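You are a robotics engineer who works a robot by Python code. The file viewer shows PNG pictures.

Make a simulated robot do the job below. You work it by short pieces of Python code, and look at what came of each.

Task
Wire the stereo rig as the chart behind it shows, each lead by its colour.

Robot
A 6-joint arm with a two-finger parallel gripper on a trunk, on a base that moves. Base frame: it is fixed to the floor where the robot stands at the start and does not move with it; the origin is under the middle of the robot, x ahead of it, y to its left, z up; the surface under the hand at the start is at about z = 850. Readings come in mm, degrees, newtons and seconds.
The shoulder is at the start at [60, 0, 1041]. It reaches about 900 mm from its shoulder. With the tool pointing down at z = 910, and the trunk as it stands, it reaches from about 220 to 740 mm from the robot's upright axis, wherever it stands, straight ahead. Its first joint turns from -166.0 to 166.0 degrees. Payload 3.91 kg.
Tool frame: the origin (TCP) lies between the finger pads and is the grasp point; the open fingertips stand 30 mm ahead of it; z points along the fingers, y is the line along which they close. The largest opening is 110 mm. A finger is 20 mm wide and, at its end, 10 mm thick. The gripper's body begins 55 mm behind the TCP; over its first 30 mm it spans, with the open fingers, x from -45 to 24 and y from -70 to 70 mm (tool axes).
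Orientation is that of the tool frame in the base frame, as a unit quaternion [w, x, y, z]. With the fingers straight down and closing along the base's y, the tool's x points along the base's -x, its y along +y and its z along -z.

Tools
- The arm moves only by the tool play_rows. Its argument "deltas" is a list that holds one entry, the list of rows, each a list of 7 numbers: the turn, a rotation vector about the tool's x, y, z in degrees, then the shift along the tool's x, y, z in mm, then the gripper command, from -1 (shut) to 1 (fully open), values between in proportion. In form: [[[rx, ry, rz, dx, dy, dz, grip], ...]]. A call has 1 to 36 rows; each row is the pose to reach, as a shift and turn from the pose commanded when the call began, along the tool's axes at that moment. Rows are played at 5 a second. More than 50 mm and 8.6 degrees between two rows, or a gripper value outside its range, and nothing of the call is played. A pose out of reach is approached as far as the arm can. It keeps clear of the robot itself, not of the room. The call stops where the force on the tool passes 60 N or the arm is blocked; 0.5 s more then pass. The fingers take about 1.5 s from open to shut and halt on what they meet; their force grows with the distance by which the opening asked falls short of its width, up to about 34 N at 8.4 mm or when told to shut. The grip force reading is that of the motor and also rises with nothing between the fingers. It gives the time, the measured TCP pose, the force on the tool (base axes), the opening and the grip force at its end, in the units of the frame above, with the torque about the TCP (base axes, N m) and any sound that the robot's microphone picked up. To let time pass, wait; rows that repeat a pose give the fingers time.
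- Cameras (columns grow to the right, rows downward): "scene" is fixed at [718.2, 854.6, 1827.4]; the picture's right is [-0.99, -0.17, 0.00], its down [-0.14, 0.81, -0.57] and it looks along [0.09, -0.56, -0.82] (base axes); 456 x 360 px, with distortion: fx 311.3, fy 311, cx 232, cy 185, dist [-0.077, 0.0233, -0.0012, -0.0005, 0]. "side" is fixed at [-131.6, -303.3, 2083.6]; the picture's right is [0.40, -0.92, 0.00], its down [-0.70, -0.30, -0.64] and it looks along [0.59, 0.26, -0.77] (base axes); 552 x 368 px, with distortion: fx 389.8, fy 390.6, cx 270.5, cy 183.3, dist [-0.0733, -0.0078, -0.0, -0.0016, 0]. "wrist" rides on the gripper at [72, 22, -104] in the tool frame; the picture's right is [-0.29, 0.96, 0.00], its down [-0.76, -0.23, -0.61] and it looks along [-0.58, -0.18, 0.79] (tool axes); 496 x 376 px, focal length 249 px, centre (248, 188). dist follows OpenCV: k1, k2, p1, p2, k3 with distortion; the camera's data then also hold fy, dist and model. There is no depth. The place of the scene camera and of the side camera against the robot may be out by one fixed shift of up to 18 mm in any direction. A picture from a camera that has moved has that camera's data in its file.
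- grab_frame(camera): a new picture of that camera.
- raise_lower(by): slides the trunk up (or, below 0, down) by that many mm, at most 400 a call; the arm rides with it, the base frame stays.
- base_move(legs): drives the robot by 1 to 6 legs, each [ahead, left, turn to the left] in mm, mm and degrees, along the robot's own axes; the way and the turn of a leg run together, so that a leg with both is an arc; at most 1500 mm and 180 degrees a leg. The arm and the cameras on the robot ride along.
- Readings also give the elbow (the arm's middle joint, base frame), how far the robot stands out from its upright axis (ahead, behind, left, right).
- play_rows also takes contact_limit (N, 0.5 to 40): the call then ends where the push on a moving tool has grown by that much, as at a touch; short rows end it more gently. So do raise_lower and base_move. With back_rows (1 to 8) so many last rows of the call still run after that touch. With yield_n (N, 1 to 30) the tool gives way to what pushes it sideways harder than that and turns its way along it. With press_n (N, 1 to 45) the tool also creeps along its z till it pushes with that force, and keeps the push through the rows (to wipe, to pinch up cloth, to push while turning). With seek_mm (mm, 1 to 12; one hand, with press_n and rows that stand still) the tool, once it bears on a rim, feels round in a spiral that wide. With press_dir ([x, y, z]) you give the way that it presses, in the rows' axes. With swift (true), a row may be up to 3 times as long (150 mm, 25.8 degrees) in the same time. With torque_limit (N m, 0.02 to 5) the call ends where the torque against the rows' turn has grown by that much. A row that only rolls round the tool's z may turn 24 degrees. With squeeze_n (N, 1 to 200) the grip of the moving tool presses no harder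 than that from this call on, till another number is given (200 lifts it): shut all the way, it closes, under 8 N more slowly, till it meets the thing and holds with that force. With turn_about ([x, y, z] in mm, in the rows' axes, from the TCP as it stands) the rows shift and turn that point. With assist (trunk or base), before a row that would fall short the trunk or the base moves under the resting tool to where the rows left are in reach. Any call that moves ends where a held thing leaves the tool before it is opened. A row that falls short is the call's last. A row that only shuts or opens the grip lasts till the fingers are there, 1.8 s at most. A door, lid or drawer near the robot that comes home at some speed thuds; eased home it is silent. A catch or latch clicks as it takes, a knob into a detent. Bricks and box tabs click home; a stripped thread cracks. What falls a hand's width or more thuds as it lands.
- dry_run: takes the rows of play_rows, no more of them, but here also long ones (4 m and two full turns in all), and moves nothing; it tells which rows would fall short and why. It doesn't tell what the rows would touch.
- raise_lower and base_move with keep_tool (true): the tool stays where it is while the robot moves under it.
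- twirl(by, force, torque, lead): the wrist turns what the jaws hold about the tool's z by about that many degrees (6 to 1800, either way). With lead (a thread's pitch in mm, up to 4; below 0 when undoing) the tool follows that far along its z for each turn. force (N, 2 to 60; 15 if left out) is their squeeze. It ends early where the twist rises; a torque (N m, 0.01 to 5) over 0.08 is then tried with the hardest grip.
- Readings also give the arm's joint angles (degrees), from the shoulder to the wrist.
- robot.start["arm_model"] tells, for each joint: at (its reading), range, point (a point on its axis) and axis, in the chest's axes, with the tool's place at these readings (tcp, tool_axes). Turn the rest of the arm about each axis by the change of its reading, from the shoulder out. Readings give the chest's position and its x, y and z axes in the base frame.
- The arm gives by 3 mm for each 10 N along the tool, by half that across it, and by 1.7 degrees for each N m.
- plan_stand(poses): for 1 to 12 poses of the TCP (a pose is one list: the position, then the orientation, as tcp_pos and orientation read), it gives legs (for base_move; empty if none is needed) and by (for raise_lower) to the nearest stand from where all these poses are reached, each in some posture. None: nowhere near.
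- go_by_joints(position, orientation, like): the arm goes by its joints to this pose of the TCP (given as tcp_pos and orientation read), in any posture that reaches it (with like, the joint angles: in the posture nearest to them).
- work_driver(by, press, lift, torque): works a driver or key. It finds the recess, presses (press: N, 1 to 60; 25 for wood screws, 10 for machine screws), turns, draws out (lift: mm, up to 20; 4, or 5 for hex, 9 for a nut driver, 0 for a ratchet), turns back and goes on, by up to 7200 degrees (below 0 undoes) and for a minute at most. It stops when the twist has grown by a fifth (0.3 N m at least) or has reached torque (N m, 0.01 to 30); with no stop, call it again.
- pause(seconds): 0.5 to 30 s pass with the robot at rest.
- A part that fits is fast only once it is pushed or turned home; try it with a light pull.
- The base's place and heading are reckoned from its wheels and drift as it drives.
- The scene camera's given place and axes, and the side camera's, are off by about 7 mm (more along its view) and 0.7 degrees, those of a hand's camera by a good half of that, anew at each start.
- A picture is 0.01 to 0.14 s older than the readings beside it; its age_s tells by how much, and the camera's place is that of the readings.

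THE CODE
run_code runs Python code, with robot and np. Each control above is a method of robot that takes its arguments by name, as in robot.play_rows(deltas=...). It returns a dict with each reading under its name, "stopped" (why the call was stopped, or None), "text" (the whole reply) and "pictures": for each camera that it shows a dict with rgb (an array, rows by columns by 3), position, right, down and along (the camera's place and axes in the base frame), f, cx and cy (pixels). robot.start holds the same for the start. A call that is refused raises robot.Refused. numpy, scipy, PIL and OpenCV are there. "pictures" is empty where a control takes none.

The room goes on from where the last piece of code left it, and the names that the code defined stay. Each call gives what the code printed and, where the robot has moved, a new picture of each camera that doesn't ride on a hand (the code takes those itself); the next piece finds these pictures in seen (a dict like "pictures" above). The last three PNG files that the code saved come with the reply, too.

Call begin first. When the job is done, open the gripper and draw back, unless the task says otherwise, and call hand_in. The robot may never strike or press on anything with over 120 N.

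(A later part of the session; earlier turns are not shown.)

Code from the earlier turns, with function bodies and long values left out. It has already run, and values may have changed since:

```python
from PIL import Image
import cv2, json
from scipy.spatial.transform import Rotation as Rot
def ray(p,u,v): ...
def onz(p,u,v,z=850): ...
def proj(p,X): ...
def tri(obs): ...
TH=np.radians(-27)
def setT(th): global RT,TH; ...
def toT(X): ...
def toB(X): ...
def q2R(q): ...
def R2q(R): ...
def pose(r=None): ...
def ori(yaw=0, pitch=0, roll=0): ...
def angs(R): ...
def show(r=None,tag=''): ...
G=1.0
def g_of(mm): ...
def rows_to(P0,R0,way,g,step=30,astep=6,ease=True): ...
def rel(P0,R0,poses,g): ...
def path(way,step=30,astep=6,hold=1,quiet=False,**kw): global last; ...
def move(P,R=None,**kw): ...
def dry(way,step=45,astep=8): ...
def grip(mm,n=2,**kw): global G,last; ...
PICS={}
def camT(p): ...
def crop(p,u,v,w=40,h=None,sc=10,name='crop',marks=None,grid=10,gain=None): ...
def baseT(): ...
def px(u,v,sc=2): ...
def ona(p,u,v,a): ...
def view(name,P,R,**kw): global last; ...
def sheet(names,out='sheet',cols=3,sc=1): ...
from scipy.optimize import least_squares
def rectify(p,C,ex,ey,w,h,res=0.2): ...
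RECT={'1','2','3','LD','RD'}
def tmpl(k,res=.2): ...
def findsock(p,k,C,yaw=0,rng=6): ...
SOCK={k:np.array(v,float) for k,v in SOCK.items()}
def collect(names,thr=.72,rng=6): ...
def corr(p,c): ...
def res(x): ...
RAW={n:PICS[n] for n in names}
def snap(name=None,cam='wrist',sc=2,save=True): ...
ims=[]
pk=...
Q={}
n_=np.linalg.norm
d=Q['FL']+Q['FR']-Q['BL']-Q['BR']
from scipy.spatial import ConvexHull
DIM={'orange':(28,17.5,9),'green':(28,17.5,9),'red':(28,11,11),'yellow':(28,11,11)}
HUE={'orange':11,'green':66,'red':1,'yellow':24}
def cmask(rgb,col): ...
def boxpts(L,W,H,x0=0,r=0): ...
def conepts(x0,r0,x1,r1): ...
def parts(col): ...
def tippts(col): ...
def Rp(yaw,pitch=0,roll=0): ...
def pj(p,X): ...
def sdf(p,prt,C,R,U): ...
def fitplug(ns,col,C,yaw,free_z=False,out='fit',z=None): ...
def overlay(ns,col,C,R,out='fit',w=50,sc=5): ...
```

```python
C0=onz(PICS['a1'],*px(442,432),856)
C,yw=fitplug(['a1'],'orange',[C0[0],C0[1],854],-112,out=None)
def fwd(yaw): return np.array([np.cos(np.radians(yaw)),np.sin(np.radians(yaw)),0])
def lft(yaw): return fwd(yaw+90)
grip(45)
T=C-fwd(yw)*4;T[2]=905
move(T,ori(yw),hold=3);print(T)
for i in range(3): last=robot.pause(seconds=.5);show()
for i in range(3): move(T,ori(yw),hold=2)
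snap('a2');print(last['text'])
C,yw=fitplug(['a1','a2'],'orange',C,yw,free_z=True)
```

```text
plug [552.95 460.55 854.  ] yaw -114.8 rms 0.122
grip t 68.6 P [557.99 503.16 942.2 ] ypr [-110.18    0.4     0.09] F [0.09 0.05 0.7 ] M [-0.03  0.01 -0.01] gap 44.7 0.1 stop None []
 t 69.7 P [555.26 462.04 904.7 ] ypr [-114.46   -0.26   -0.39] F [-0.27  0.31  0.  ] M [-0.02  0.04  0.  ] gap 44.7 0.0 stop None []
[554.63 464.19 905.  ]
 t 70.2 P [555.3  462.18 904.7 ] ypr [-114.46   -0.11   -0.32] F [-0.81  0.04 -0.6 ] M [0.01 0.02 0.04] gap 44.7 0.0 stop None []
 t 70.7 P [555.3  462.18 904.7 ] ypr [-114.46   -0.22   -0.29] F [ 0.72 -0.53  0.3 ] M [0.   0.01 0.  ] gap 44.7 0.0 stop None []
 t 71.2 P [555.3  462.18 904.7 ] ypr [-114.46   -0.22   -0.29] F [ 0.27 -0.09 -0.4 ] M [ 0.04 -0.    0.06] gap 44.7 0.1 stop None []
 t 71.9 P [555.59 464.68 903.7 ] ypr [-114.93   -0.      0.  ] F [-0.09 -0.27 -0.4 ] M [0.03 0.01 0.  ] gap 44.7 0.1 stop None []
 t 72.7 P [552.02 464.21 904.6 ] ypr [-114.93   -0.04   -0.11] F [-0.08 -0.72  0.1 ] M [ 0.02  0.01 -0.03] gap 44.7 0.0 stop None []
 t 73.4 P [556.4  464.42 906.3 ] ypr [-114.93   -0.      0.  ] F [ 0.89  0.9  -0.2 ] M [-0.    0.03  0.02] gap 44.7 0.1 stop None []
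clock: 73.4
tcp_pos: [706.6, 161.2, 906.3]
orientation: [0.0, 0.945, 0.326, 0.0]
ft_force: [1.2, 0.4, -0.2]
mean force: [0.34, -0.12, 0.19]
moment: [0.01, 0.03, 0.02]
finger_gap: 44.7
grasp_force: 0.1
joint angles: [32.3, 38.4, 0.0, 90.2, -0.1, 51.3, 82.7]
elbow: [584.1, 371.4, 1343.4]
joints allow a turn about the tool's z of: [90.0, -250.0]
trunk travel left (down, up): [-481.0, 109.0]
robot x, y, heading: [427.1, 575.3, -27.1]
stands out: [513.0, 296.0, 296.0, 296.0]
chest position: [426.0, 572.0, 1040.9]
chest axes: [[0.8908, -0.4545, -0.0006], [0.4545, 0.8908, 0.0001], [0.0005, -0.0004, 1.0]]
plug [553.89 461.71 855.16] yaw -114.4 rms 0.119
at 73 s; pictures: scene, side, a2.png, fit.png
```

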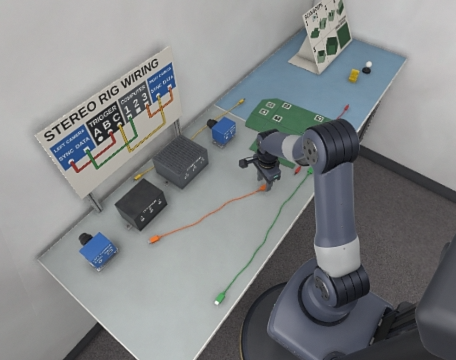

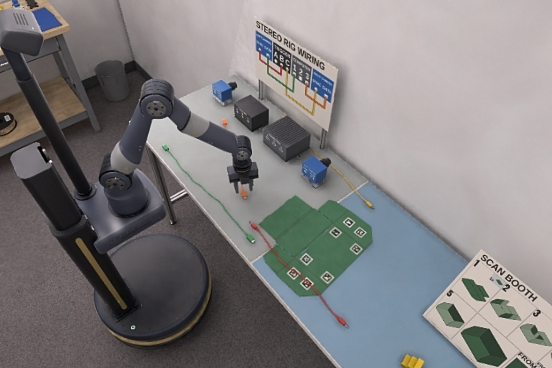

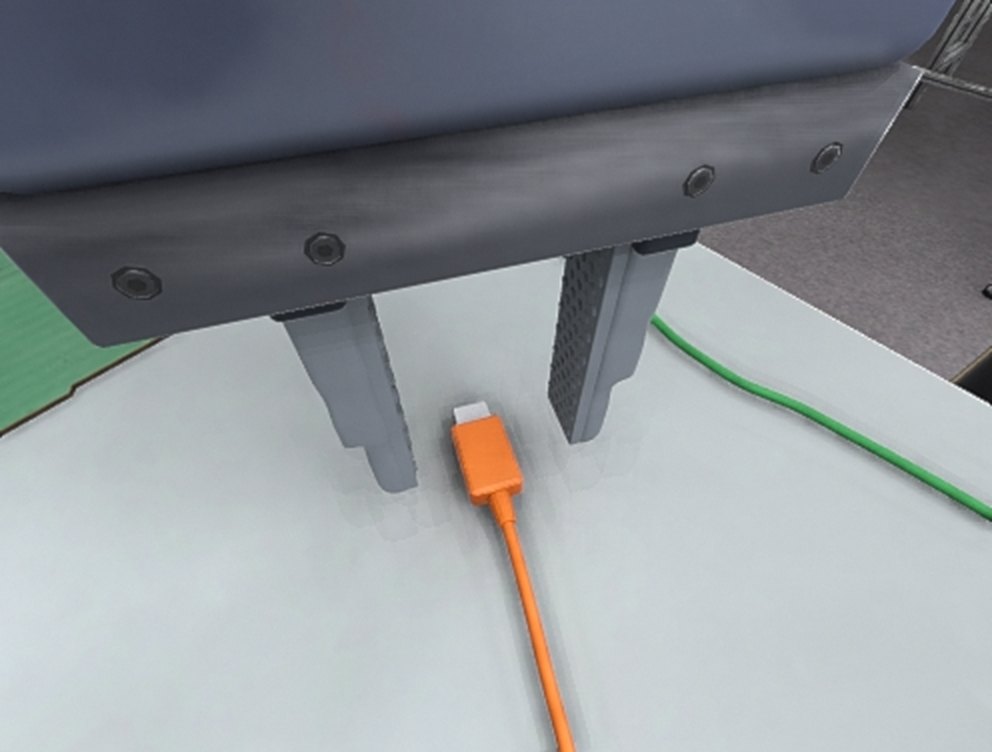

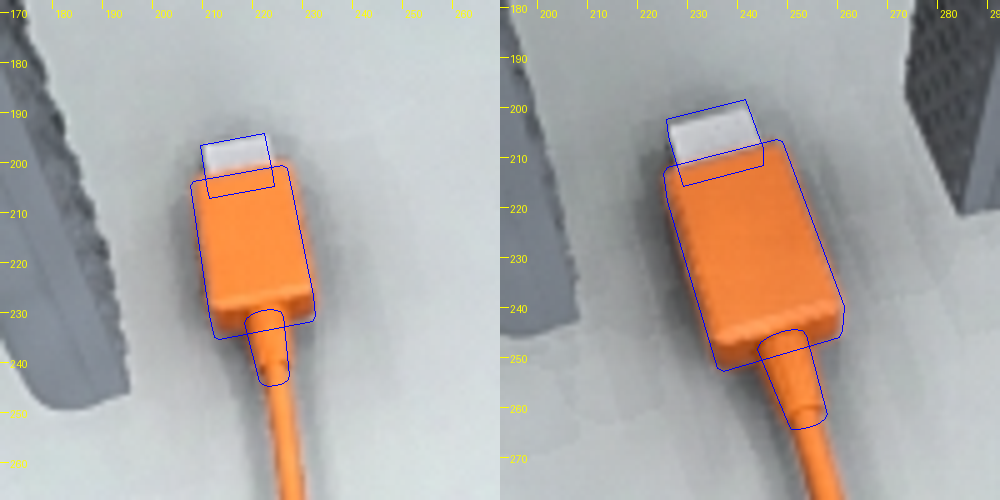

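```python
for n in list(RAW)[-12:]:
    p=RAW[n];P,R=p['pose'];print(n,R.T@(p['position']-P),R.T@p['along']*100)
def step(dx=0,dy=0,dz=0,rv=(0,0,0),n=1,hold=2,quiet=False,**kw):
    # relative step in the table frame, from the commanded pose
    global last
    P,R=pose();d=R.T@np.array([dx,dy,dz],float);rv=R.T@np.array(rv,float)
    rows=[[*map(float,rv*i/n),*map(float,d*i/n),G] for i in range(1,n+1)];rows+=[rows[-1]]*hold
    last=robot.play_rows(deltas=[rows],**kw)
    if not quiet: show()
    return last
import io,contextlib
for i,d in enumerate([0,1,1,1,1,-1,-1,-1,-1,0,0]):
    step(dx=d,quiet=True);p=snap('t',save=False)
    with contextlib.redirect_stdout(io.StringIO()): Cc,yy=fitplug(['t'],'orange',[C[0],C[1],854.5],yw,out=None)
    print(d,pose()[0],angs(pose()[1]),'cam',p['position'],'plug',Cc,last['joint angles'])
```

```text
c8 [  73.31   22.98 -103.24] [-58.29 -17.55  79.33]
c9 [  72.97   20.12 -104.51] [-58.27 -17.54  79.35]
c10 [  73.59   24.57 -106.  ] [-58.19 -17.73  79.37]
c11 [  73.05   23.09 -103.5 ] [-58.13 -17.47  79.47]
c12 [  74.97   22.16 -104.6 ] [-58.06 -17.73  79.46]
chart [  73.55   24.26 -105.34] [-58.3  -17.52  79.33]
o1 [  73.99   25.02 -104.1 ] [-57.97 -17.6   79.57]
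o2 [  72.29   22.82 -102.37] [-58.19 -17.69  79.38]
o3 [  72.01   22.9  -102.52] [-58.35 -17.49  79.3 ]
o4 [  73.49   23.79 -103.68] [-57.96 -17.71  79.54]
a1 [  71.62   21.39 -103.87] [-58.19 -17.66  79.38]
a2 [  72.36   21.62 -103.  ] [-58.26 -17.72  79.33]
0 [556.22 464.33 906.3 ] [-114.93   -0.      0.  ] cam [ 605.55  525.25 1007.56] plug [553.95 461.6  854.5 ] [32.4, 38.4, 0.0, 90.2, -0.1, 51.3, 82.7]
1 [556.85 464.2  906.8 ] [-114.93   -0.      0.  ] cam [ 606.13  525.21 1008.06] plug [553.96 461.71 854.5 ] [32.3, 38.4, 0.0, 90.1, -0.1, 51.4, 82.7]
1 [558.99 464.62 905.6 ] [-114.93   -0.04   -0.11] cam [ 607.54  527.5  1008.56] plug [553.52 462.87 854.5 ] [32.2, 38.6, 0.0, 89.9, -0.1, 51.4, 82.9]
1 [559.62 464.49 906.1 ] [-114.93   -0.      0.  ] cam [ 608.07  527.32 1009.06] plug [553.52 462.84 854.5 ] [32.1, 38.6, 0.0, 89.8, -0.1, 51.5, 82.9]
1 [560.7  464.36 905.6 ] [-114.93   -0.04   -0.11] cam [ 609.12  526.17 1006.57] plug [554.17 462.93 854.5 ] [32.1, 38.8, 0.0, 89.6, -0.1, 51.5, 82.9]
-1 [559.17 464.93 905.2 ] [-114.93   -0.      0.  ] cam [ 608.73  525.41 1007.66] plug [554.43 461.35 854.5 ] [32.2, 38.8, 0.0, 89.8, -0.1, 51.4, 82.9]
-1 [557.84 463.13 906.  ] [-114.93   -0.      0.  ] cam [ 606.49  525.39 1007.26] plug [553.25 461.68 854.5 ] [32.2, 38.6, 0.0, 89.9, -0.1, 51.4, 82.8]
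-1 [558.19 463.99 906.3 ] [-114.93   -0.      0.  ] cam [ 605.68  526.1  1007.96] plug [553.39 462.05 854.5 ] [32.3, 38.5, 0.0, 90.1, -0.1, 51.4, 82.8]
-1 [556.5  463.79 906.4 ] [-114.93   -0.      0.  ] cam [ 602.48  527.06 1009.37] plug [551.29 462.56 854.5 ] [32.3, 38.3, 0.0, 90.3, -0.1, 51.3, 82.7]
0 [556.59 463.84 906.4 ] [-114.93   -0.      0.  ] cam [ 602.57  527.1  1009.37] plug [551.31 462.58 854.5 ] [32.3, 38.3, 0.0, 90.3, -0.1, 51.3, 82.7]
0 [556.59 463.84 906.4 ] [-114.93   -0.      0.  ] cam [ 602.57  527.1  1009.37] plug [551.31 462.6  854.5 ] [32.3, 38.3, 0.0, 90.3, -0.1, 51.3, 82.7]
at 81 s; pictures: scene, side
```

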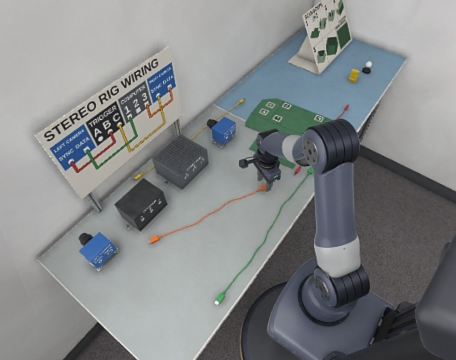

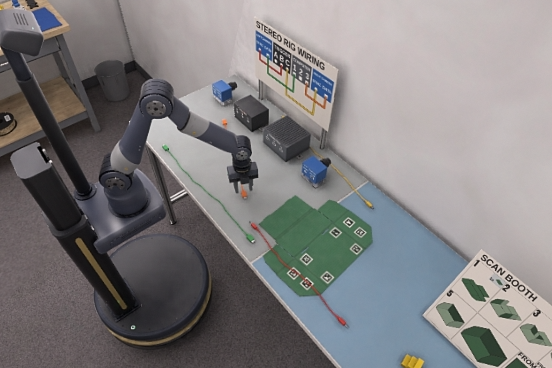

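```python
EST=[pose()[0],pose()[1],.5]   # commanded pose estimate, variance
def upd(P=None,R=None):
    Pm,Rm=pose()
    if P is None or last['stopped'] or np.linalg.norm(P-Pm)>4.5: EST[:]=[Pm,Rm,1.]
    else:
        v=EST[2]+.08;K=v/(v+1)
        EST[:]=[P+K*(Pm-P),R@Rot.from_rotvec(.3*Rot.from_matrix(R.T@Rm).as_rotvec()).as_matrix(),v*(1-K)]
def path(way,step=30,astep=6,hold=2,quiet=False,**kw):
    global last
    P0,R0=EST[0],EST[1]
    ps=rows_to(P0,R0,way,G,step,astep); ps+= [ps[-1]]*hold
    while ps:
        ch,ps=ps[:36],ps[36:]
        last=robot.play_rows(deltas=[rel(P0,R0,ch,G)],**kw)
        if last['stopped']: break
        P0,R0=ch[-1]
    upd(P0,R0)
    if not quiet or last['stopped']: show()
    e=np.linalg.norm(pose()[0]-np.array(way[-1][0]))
    if e>3.5 and not last['stopped']: print('  off by',round(e,1))
    return last
def step(dx=0,dy=0,dz=0,n=1,**kw):
    d=np.array([dx,dy,dz],float)
    return path([(EST[0]+d,EST[1])],step=max(np.linalg.norm(d)/n+1e-6,1e-3),**kw)
def mforce(): return toT(last.get('mean force',last['ft_force']))
C=np.array([553.6,462,854.5]);yw=-114.4
grip(32)
T=C-fwd(yw)*4;T[2]=888
move(T,ori(yw))
step(dz=-14,n=14,contact_limit=3);print(last['text'])
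snap('a3')
```

```text
grip t 81.9 P [555.51 464.64 905.4 ] ypr [-114.93   -0.04   -0.11] F [-0.45  0.22  1.  ] M [ 0.02 -0.01 -0.02] gap 31.6 0.0 stop None []
 t 82.6 P [555.12 468.03 887.9 ] ypr [-114.36    0.37    0.36] F [-0.22 -0.23  0.2 ] M [-0.01  0.02  0.  ] gap 31.6 0.1 stop None []
 t 85.2 P [554.37 466.64 880.3 ] ypr [-114.46    0.48    0.32] F [-1.43  0.39  2.4 ] M [0.06 0.06 0.02] gap 31.8 0.5 stop stopped in row 10: the force on the tool changed by as much as was asked; the commanded pose now lies on the row's line, as far along as the tool got []
clock: 85.2
tcp_pos: [705.8, 164.1, 880.3]
orientation: [0.004, 0.944, 0.33, -0.003]
ft_force: [-1.1, 1.0, 2.4]
moment: [0.08, 0.03, 0.02]
finger_gap: 31.8
grasp_force: 0.5
joint angles: [32.2, 41.0, 0.0, 91.5, -0.4, 47.1, 82.6]
elbow: [585.6, 357.5, 1339.3]
joints allow a turn about the tool's z of: [90.0, -250.0]
trunk travel left (down, up): [-481.0, 109.0]
robot x, y, heading: [427.1, 575.4, -27.1]
stands out: [511.0, 296.0, 296.0, 296.0]
chest position: [425.8, 572.1, 1040.9]
chest axes: [[0.8908, -0.4545, -0.0005], [0.4545, 0.8908, 0.0001], [0.0004, -0.0003, 1.0]]
stopped in row 10: the force on the tool changed by as much as was asked; the commanded pose now lies on the row's line, as far along as the tool got
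at 85 s; pictures: scene, side, a3.png
```

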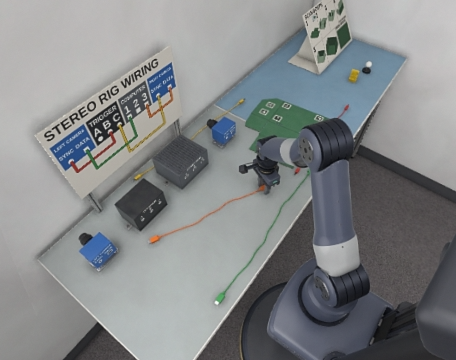

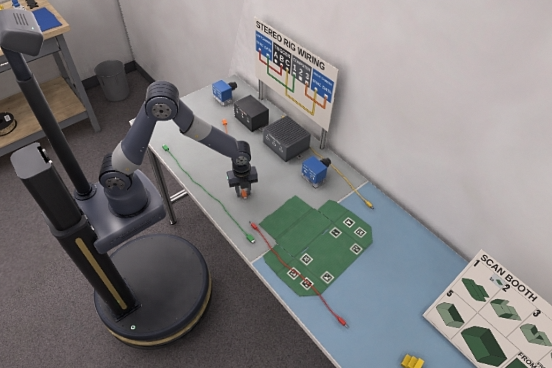

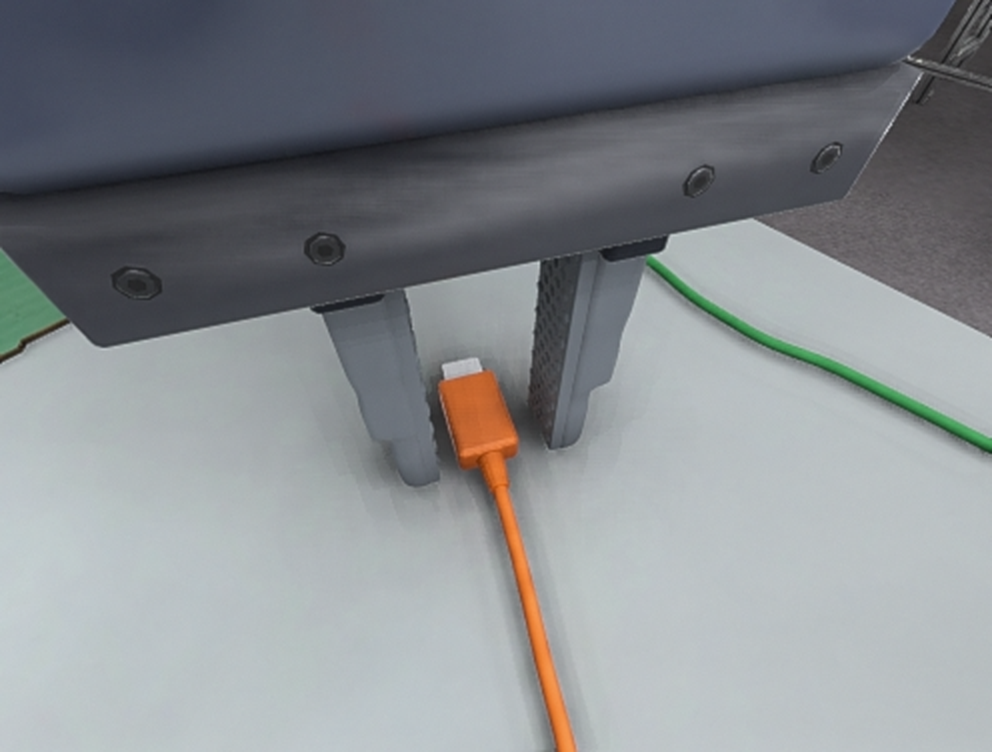

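```python
D=np.diag([-1.,1,-1])
pos=[];rots=[]
for n,p in RAW.items():
    if n=='t':continue
    P,R=p['pose'];q=PICS[n];Rg=R@D
    pos.append(Rg.T@(q['position']-P));rots.append(Rg.T@np.stack([q['right'],q['down'],q['along']],1))
CG=np.mean(pos,0);RG=Rot.from_matrix(np.array(rots)).mean().as_matrix();print(CG,np.std(pos,0),RG)
def gcam(p): 
    return dict(rgb=p['rgb'],position=CG,right=RG[:,0],down=RG[:,1],along=RG[:,2],f=p['f'],cx=p['cx'],cy=p['cy'])
PICS['g']=gcam(PICS['a3'])
fitplug(['g'],'orange',[4,0,-25.5],0,out='fit0')
step(dz=1.2)
grip(0,n=3,squeeze_n=200)
snap('a4');PICS['g']=gcam(PICS['a4'])
fitplug(['g'],'orange',[4,0,-26.2],0,out='fit')
```

```text
[-76.78  20.08 102.22] [0.91 1.12 0.84] [[-0.29 -0.76  0.58]
 [-0.96  0.23 -0.17]
 [-0.   -0.61 -0.79]]
plug [  3.44   2.13 -25.5 ] yaw 0.2 rms 0.091
 t 85.8 P [554.83 465.75 881.1 ] ypr [-114.46    0.48    0.32] F [-0.18 -0.31 -0.1 ] M [0.01 0.03 0.03] gap 31.7 0.1 stop None []
grip t 87.0 P [553.93 466.41 881.8 ] ypr [-114.46    0.48    0.32] F [-0.44 -0.67 -0.2 ] M [0.01 0.   0.  ] gap 17.0 33.9 stop None []
plug [  2.86  -1.29 -26.2 ] yaw -8.3 rms 0.196
at 87 s; pictures: scene, side, fit0.png, a4.png, fit.png
```

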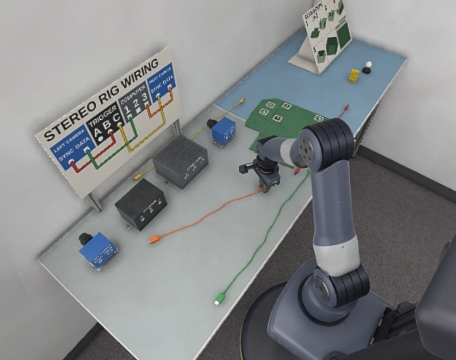

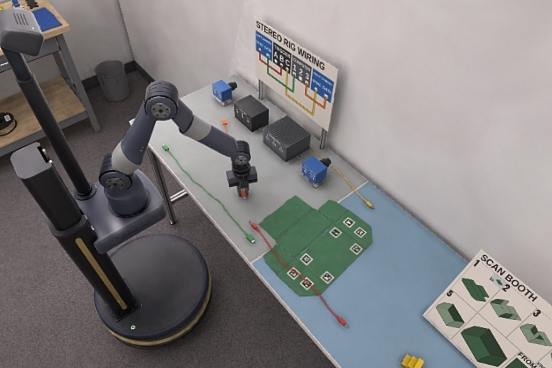

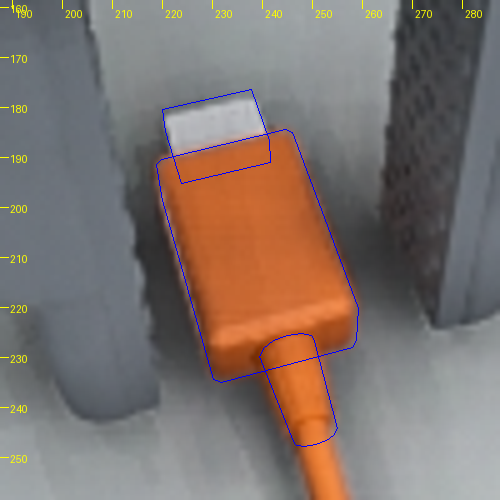

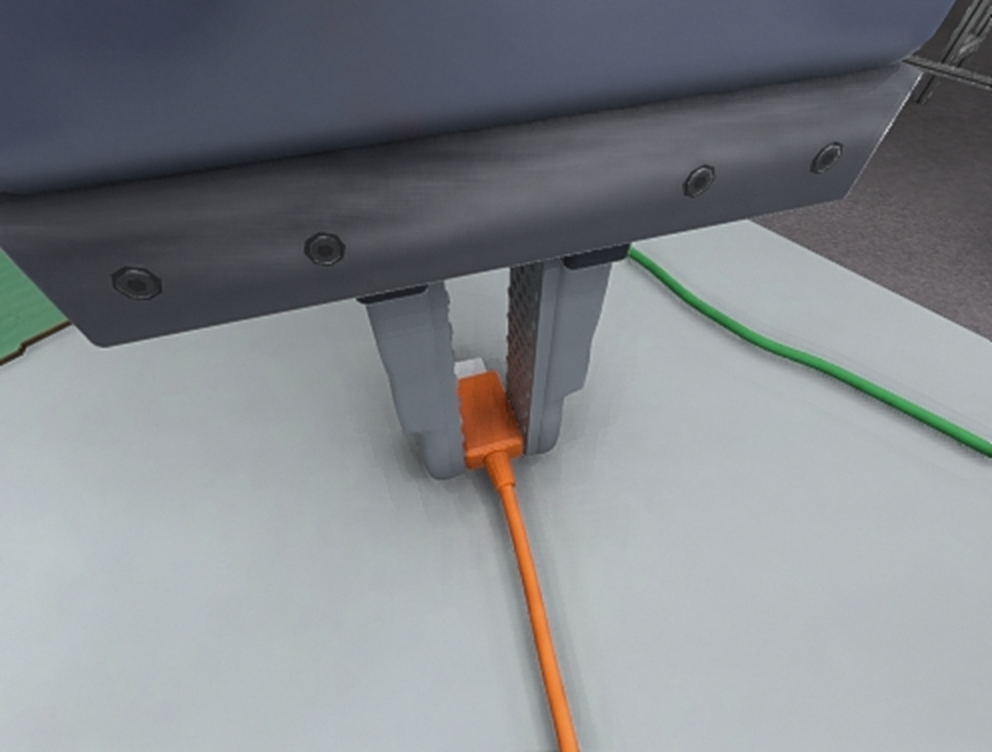

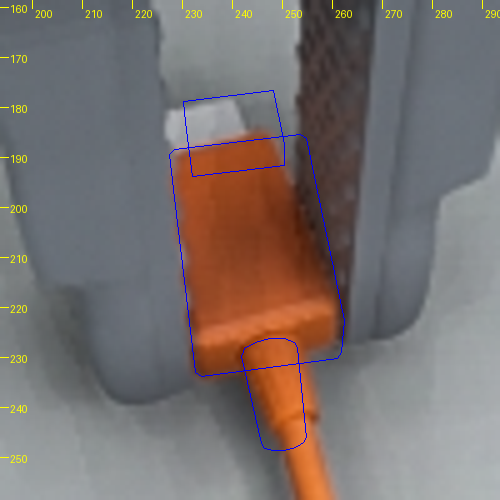

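```python
HP=np.array([3.3,.5,-26.2])
overlay(['g'],'orange',HP,np.eye(3),'fit0')
path([([555,462,910],ori(-114)),([560,380,915],ori(-95)),([600,320,920],ori(-60)),([680,320,926],ori(-10)),([735,333,926],ori(-.5))],step=15,astep=5)
snap('a5');PICS['g']=gcam(PICS['a5']);overlay(['g'],'orange',HP,np.eye(3),'fit')
```

```text
t 93.5 P [735.74 334.7  925.5 ] ypr [-0.54  0.08  0.14] F [-0.    0.45  0.2 ] M [ 0.04  0.02 -0.04] gap 17.0 33.9 stop None []
at 94 s; pictures: scene, side, fit0.png, a5.png, fit.png
```

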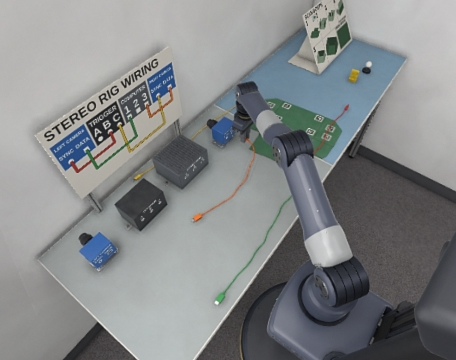

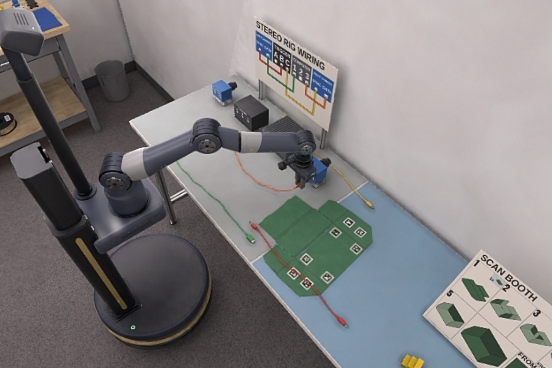

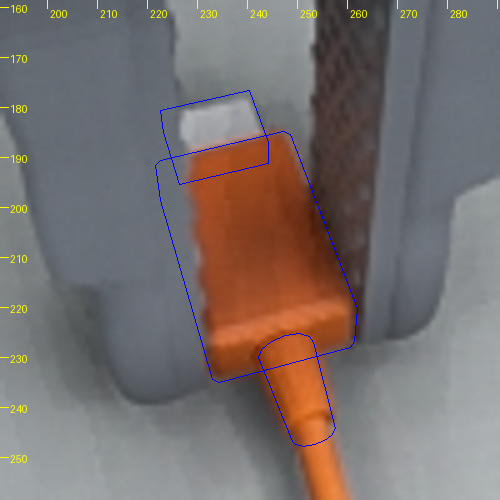

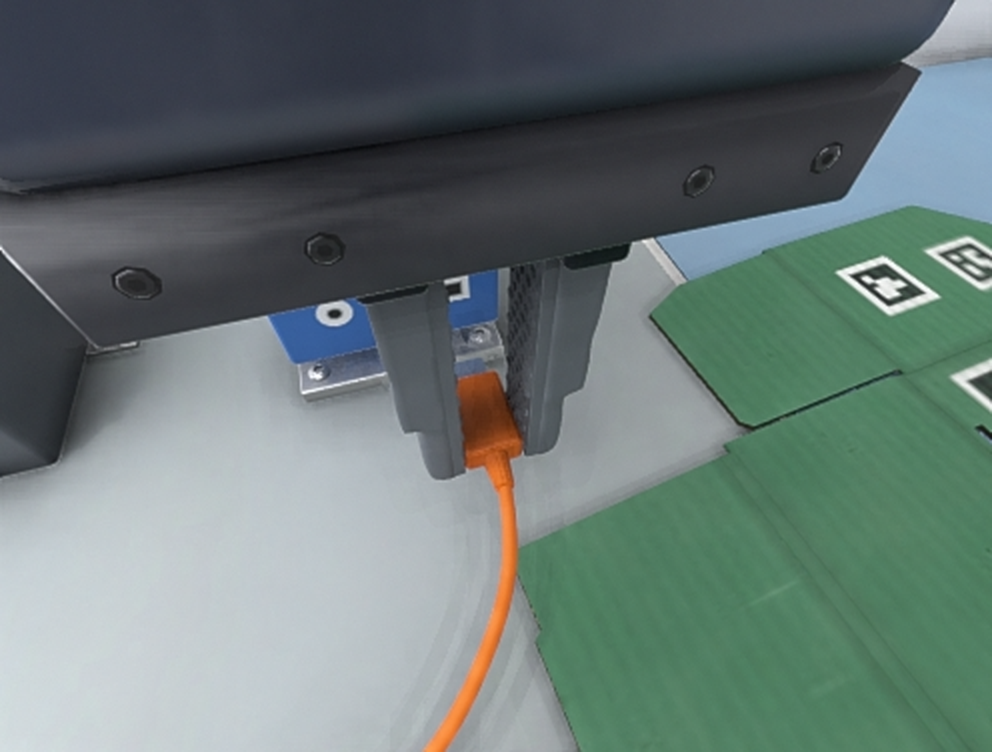

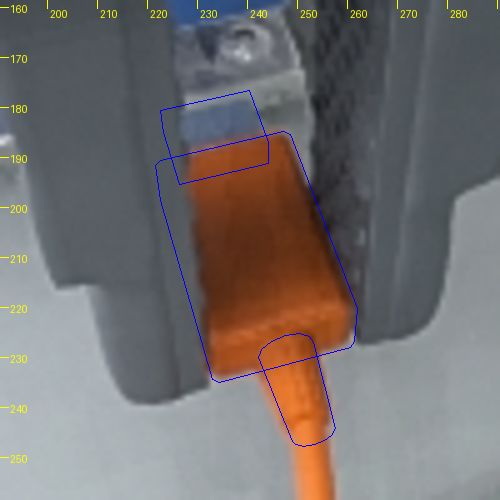

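```python
YAW0=-0.5
def ecam(p,P=None,R=None):
    P=EST[0] if P is None else P; Rg=(pose()[1] if R is None else R)@D
    M=Rg@RG
    return dict(rgb=p['rgb'],position=P+Rg@CG,right=M[:,0],down=M[:,1],along=M[:,2],f=p['f'],cx=p['cx'],cy=p['cy'])
def tipG(col): return HP+np.array([DIM[col][0]/2+TIPL[col],0,0])
TIPL={'orange':9,'green':9,'red':12,'yellow':12}
def aimview(k,col,name='aim',others=()):
    from PIL import ImageDraw
    p=ecam(snap('last',save=False));Rg=pose()[1]@D
    tip=EST[0]+Rg@tipG(col)
    print('tip',tip,'socket-tip',SOCK[k]-tip)
    for kk in (k,)+tuple(others):
        u,v=pj(p,SOCK[kk][None])[0]
        if 10<u<486 and 10<v<366:
            uv,sc,_=findsock(p,kk,SOCK[kk],rng=4);Q=ona(p,*uv,SOCK[kk][0]);print(kk,'seen off by',Q-SOCK[kk],'score',round(sc,2),' => need',(SOCK[k]+Q-SOCK[kk]-tip))
    # rectified face, centred on where the tip would meet it; ticks each 2 mm
    Cc=np.array([SOCK[k][0],tip[1],tip[2]]);r=.08
    im,X,Y=rectify(p,Cc,[0,-1,0],[0,0,-1],24,20,r);im=Image.fromarray(im);d=ImageDraw.Draw(im)
    c=lambda x,y:((x+24)/r,(y+20)/r)
    if k in RECT: d.rectangle([c(-10,-6.3),c(10,6.3)],outline=(255,0,255));d.rectangle([c(-6,-2.25),c(6,2.25)],outline=(0,255,0))
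    else: d.ellipse([c(-6.5,-6.5),c(6.5,6.5)],outline=(255,0,255));d.ellipse([c(-2,-2),c(2,2)],outline=(0,255,0))
    for t in range(-20,21,2): d.line([c(t,-20),c(t,-19)],fill=(255,255,0));d.line([c(24,t),c(23,t)],fill=(255,255,0))
    PICS['g']=gcam(p);overlay(['g'],col,HP,np.eye(3),'tmp')
    o=Image.open('tmp.png');W=Image.new('RGB',(im.width+o.width,501));W.paste(im,(0,0));W.paste(o,(im.width,0));W.save(name+'.png')
    import os;os.remove('tmp.png')
    return p
def before(k,col,gap,dl=0,dz=0):
    R=ori(YAW0);return SOCK[k]-fwd(YAW0)*gap+np.array([0,dl,dz])-R@D@tipG(col)
move(before('RD','orange',7),ori(YAW0),step=8,hold=3)
aimview('RD','orange',others=['RS','3']);snap('a6')
```

```text
t 95.6 P [762.27 333.74 927.6 ] ypr [-0.54  0.08  0.14] F [-0.45 -0.   -0.5 ] M [-0.   -0.04  0.02] gap 17.0 33.8 stop None []
tip [788.93 333.8  900.87] socket-tip [ 7.11 -0.22 -0.3 ]
RD seen off by [ 0.  -0.4  0.8] score 0.69  => need [ 7.11 -0.62  0.5 ]
RS seen off by [0.  0.  0.6] score 0.97  => need [ 7.11 -0.22  0.3 ]
at 96 s; pictures: scene, side, aim.png, a6.png
```

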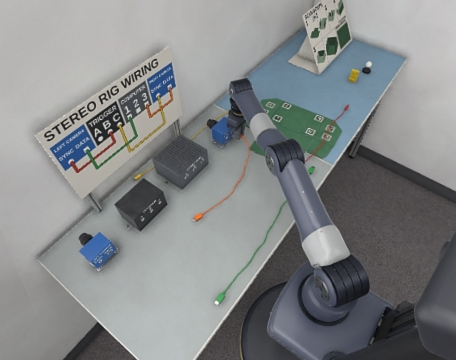

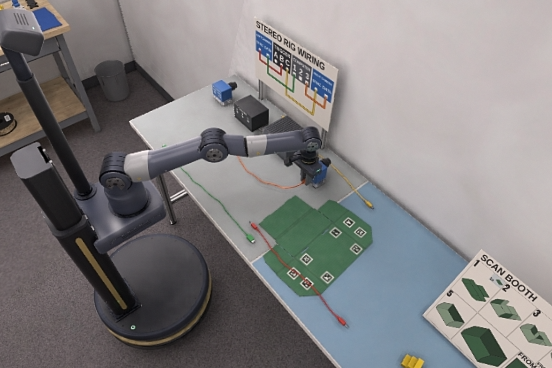

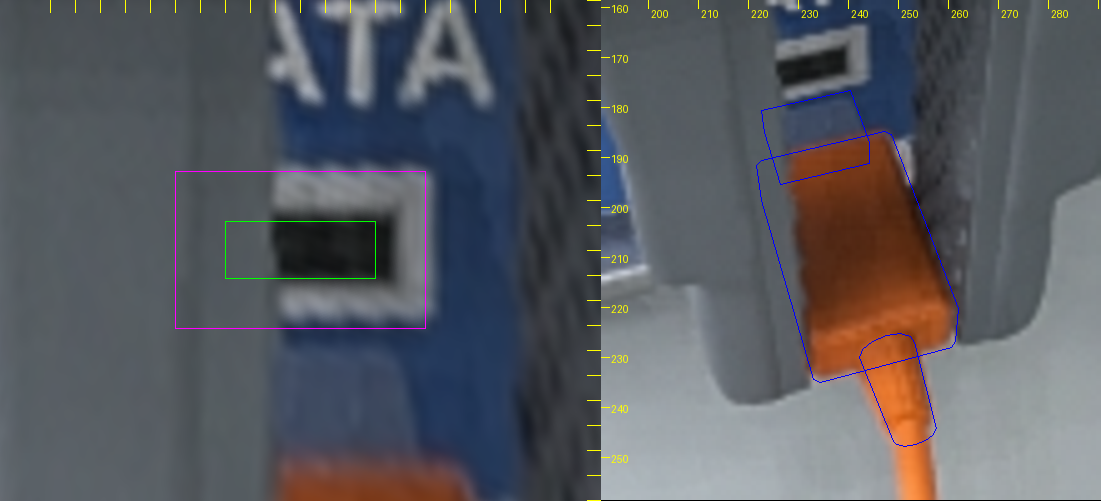

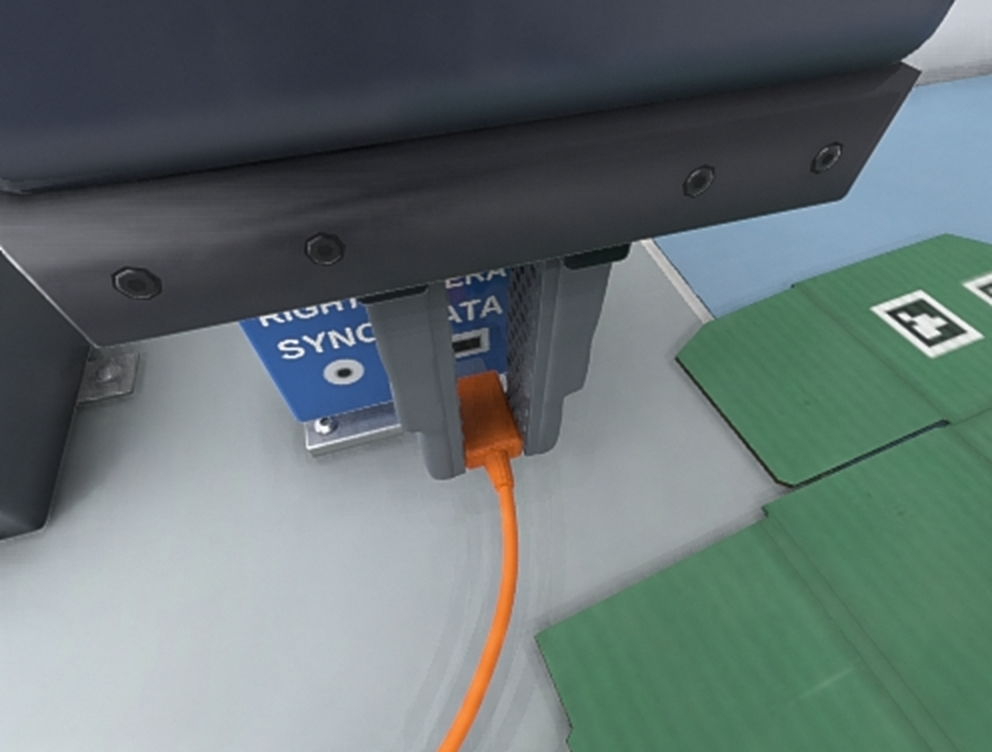

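```python
def tipnow(col): return pose()[0]+pose()[1]@D@tipG(col)
def creep(k,col,n,d=1.5,fmax=6):
    global last
    for i in range(n):
        f=fwd(YAW0)*d
        P=EST[0]+f;R=EST[1]
        last=robot.play_rows(deltas=[rel(EST[0],EST[1],[(P,R)]*4,G)])
        F=mforce()
        if np.linalg.norm(F)<1.5: upd(P,R)
        else: EST[0]=P
        print('cmd depth',round((EST[0]+R@D@tipG(col)-SOCK[k])[0],1),'meas',tipnow(col)-SOCK[k],'F',F,'M',toT(last['moment']),'ypr',angs(pose()[1]),[l for l in last['text'].split('\n') if 'sound' in l or 'click' in l or 'heard' in l or 'stop' in l])
        if np.linalg.norm(F)>fmax or last['stopped']: break
step(dx=3,dy=-.6,dz=.3)
creep('RD','orange',8)
aimview('RD','orange',others=['RS']);
```

```text
t 96.6 P [765.14 332.51 926.7 ] ypr [-0.54  0.08  0.14] F [-0.27  0.76 -0.5 ] M [-0.02 -0.    0.03] gap 17.0 34.2 stop None []
cmd depth -3.1 meas [-4.2  -0.35  0.16] F [ 0.27  0.34 -0.23] M [ 0.02 -0.02 -0.04] ypr [-0.54  0.08  0.14] []
cmd depth -1.6 meas [-4.15 -0.44  0.16] F [ 1.33  0.9  -0.6 ] M [-0.01 -0.    0.03] ypr [-0.54  0.08  0.14] []
cmd depth -0.9 meas [-3.    1.04 -1.64] F [-0.07 -0.17 -0.08] M [0.   0.01 0.  ] ypr [-0.54  0.08  0.14] []
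cmd depth -0.2 meas [-2.56  1.27 -1.74] F [-0.21  0.05 -0.09] M [-0.05  0.01  0.03] ypr [-0.54  0.08  0.14] []
cmd depth 0.5 meas [-1.98  2.9  -0.48] F [-0.22 -0.11 -0.25] M [ 0.    0.01 -0.02] ypr [-0.54  0.2   0.17] []
cmd depth -2.1 meas [-2.07  2.85 -0.48] F [0.49 0.59 0.2 ] M [-0.   -0.01  0.04] ypr [-0.54  0.2   0.17] []
cmd depth -0.5 meas [-0.27  1.8   0.01] F [ 0.1   0.2  -0.68] M [-0.03 -0.01  0.01] ypr [-0.4   0.42 -0.25] []
cmd depth 1.0 meas [ 0.88  3.51 -0.49] F [ 0.04 -0.25 -0.14] M [ 0.    0.   -0.02] ypr [-0.4   0.42 -0.25] []
tip [797.08 336.28 900.28] socket-tip [-1.04 -2.7   0.29]
RD seen off by [0.  0.  1.8] score 0.54  => need [-1.04 -2.7   2.09]
RS seen off by [0.  0.  1.6] score 0.94  => need [-1.04 -2.7   1.89]
at 103 s; pictures: scene, side, aim.png
```

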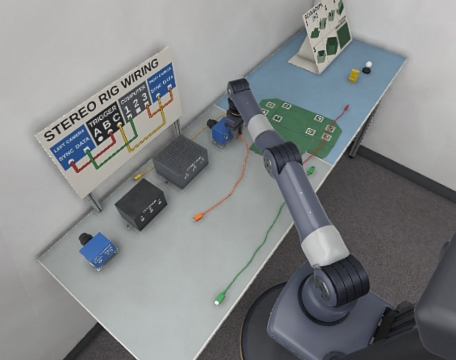

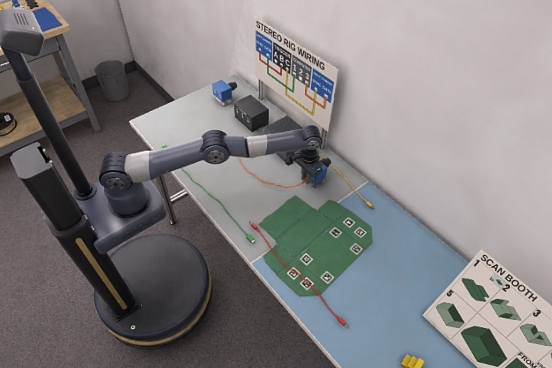

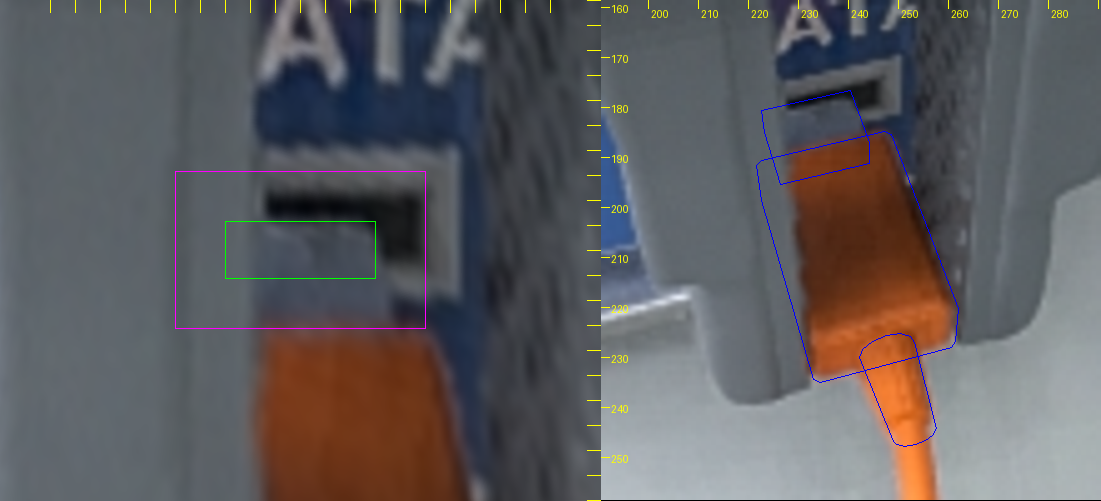

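```python
print(last['joint angles'],last['trunk travel left (down, up)'])
upd();step(dx=-45,n=4)
OT=np.zeros(3)
def pose(r=None):
    r=r or last
    return RT.T@(np.array(r['tcp_pos'])-OT),RT.T@q2R(r['orientation'])
def camT(p):
    q=dict(p)
    for k in ('right','down','along'): q[k]=toT(p[k])
    q['position']=toT(np.array(p['position'])-OT)
    return q
def baseT():
    x,y,h=last['robot x, y, heading']; return toT(np.array([x,y,0])-OT)[:2],h-np.degrees(TH)
def base_to(a,l,**kw):
    global last
    b,h=baseT();d=Rot.from_euler('z',-h,degrees=True).apply([a-b[0],l-b[1],0])
    last=robot.base_move(legs=[[float(d[0]),float(d[1]),0]],**kw);upd();print('base',baseT(),last['stopped']);show()
base_to(150,470,keep_tool=True)
print(last['joint angles'])
snap('a7')
```

```text
[31.9, 81.7, 0.0, 1.6, 0.0, 96.1, -31.4] [-481.0, 109.0]
 t 104.4 P [727.61 334.15 926.9 ] ypr [-0.54  0.2   0.17] F [-0.4   0.13 -0.7 ] M [-0.    0.03  0.  ] gap 17.0 33.4 stop None []
  off by 3.6
base (array([150.34, 467.06]), np.float64(0.10000000000000142)) None
 t 109.8 P [728.04 335.71 927.1 ] ypr [-0.54  0.2   0.17] F [-0.18  0.13 -1.2 ] M [-0.03  0.01  0.02] gap 17.0 34.3 stop None []
[14.4, 47.2, 0.0, 69.5, 0.1, 63.1, -14.0]
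at 110 s; pictures: scene, side, a7.png
```

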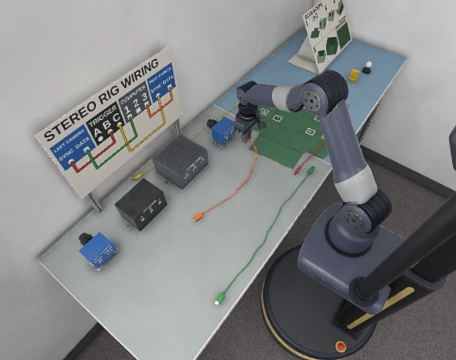

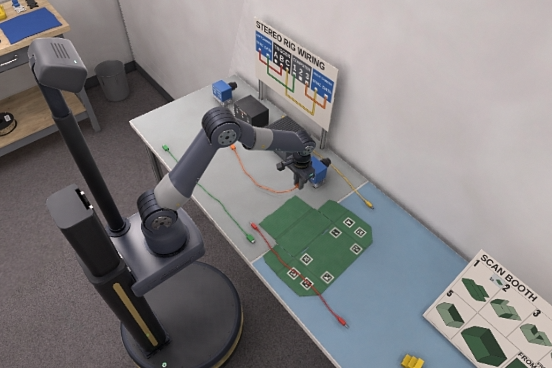

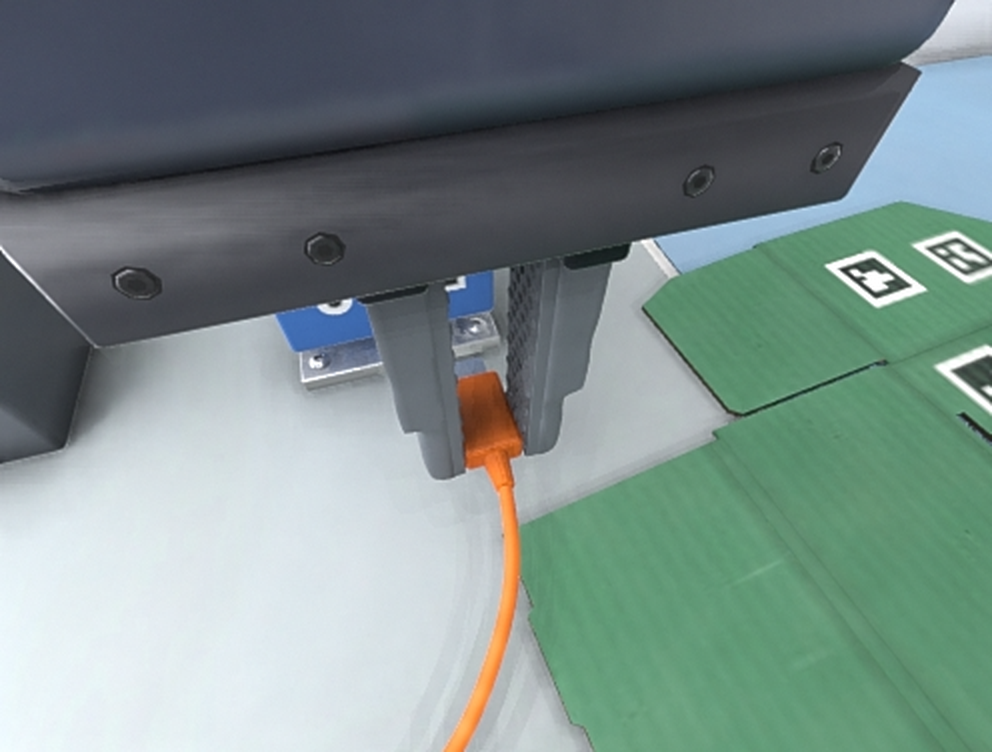

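```python
def reloc(ns,rng=9,thr=.88,apply=True):
    global OT
    ob=collect(ns,thr=thr,rng=rng);print([(o[0],o[1],round(o[3],2)) for o in ob])
    c0=np.mean([SOCK[o[1]] for o in ob],0)
    def tr(x,X): return c0+Rot.from_euler('z',x[3],degrees=True).apply(X-c0)+x[:3]
    def rs(x):
        e=x[4:].reshape(-1,3)
        r=[pj(PICS[n],(tr(x,SOCK[k])+e[ns.index(n)])[None])[0]-uv for n,k,uv,_,_ in ob]
        return np.r_[np.ravel(r)/.35,x[4:]/.7,x[2]/.4,x[3]/.5]
    f=least_squares(rs,np.zeros(4+3*len(ns)));x=f.x
    print('shift',x[:4],'+-',np.sqrt(np.diag(np.linalg.inv(f.jac.T@f.jac)))[:4],'chi',np.sqrt(np.mean(f.fun**2)).round(2))
    if apply:
        Rz=Rot.from_euler('z',x[3],degrees=True).as_matrix();t=c0-Rz@c0+np.array([x[0],x[1],0])
        OT=OT+RT@t; setT(TH+np.radians(x[3]))
        EST[0]=Rz.T@(EST[0]-t);EST[1]=Rz.T@EST[1]
    return x[:4]
def views(lst,pre='r'):
    ns=[]
    for i,(P,R) in enumerate(lst):
        move(P,R,step=20,hold=3,quiet=True);snap(pre+str(i),save=False);ns.append(pre+str(i))
    return ns
ns=views([([735,400,945],ori(0,10)),([735,440,945],ori(0,15)),([745,385,940],ori(0,8)),([750,355,930],ori(0,5))])
reloc(ns);sheet(ns,cols=2)
```

```text
[('r0', '3', 0.95), ('r1', '2', 0.95), ('r1', '3', 0.94), ('r1', 'RD', 0.95)]
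shift [-0.22  1.94  0.01  0.1 ] +- [0.63 0.57 0.34 0.14] chi 0.5
at 115 s; pictures: scene, side, sheet.png
```

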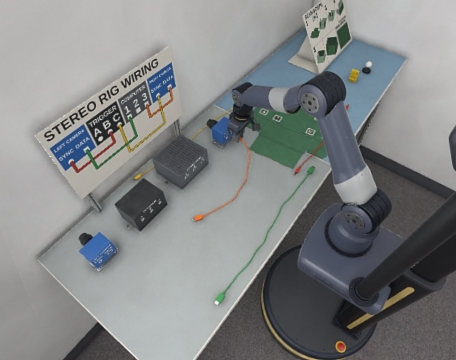

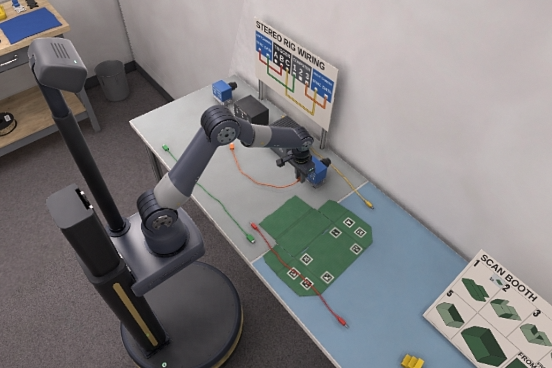

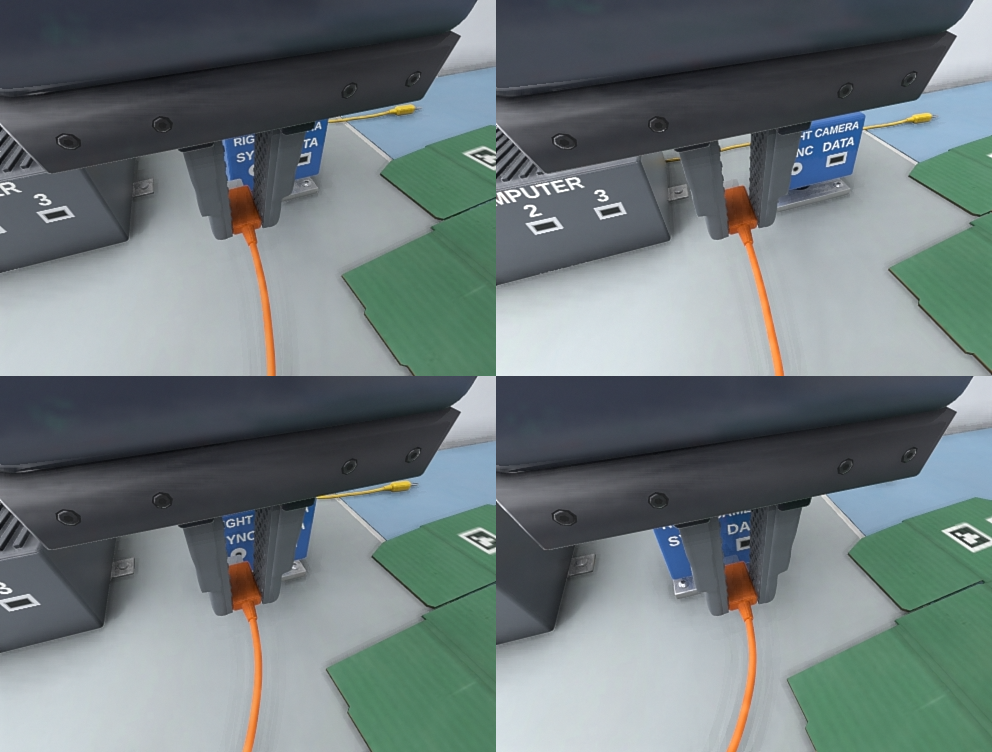

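```python
move(before('RD','orange',15),ori(YAW0),step=8,hold=2)
move(before('RD','orange',5),ori(YAW0),step=5,hold=3)
aimview('RD','orange',others=['RS']);
```

```text
t 116.5 P [754.62 333.38 925.9 ] ypr [-0.53 -0.11 -0.03] F [ 0.13  0.18 -0.7 ] M [ 0.02  0.01 -0.02] gap 17.0 34.1 stop None []
 t 117.8 P [764.5  333.79 927.3 ] ypr [-0.53 -0.    0.  ] F [0.49 0.58 0.6 ] M [-0.   -0.01  0.02] gap 17.0 33.8 stop None []
tip [790.98 333.72 900.71] socket-tip [ 5.06 -0.14 -0.13]
RD seen off by [ 0.  -1.2 -0.8] score 0.63  => need [ 5.06 -1.34 -0.93]
RS seen off by [ 0.   0.  -0.8] score 0.98  => need [ 5.06 -0.14 -0.93]
at 118 s; pictures: scene, side, aim.png
```

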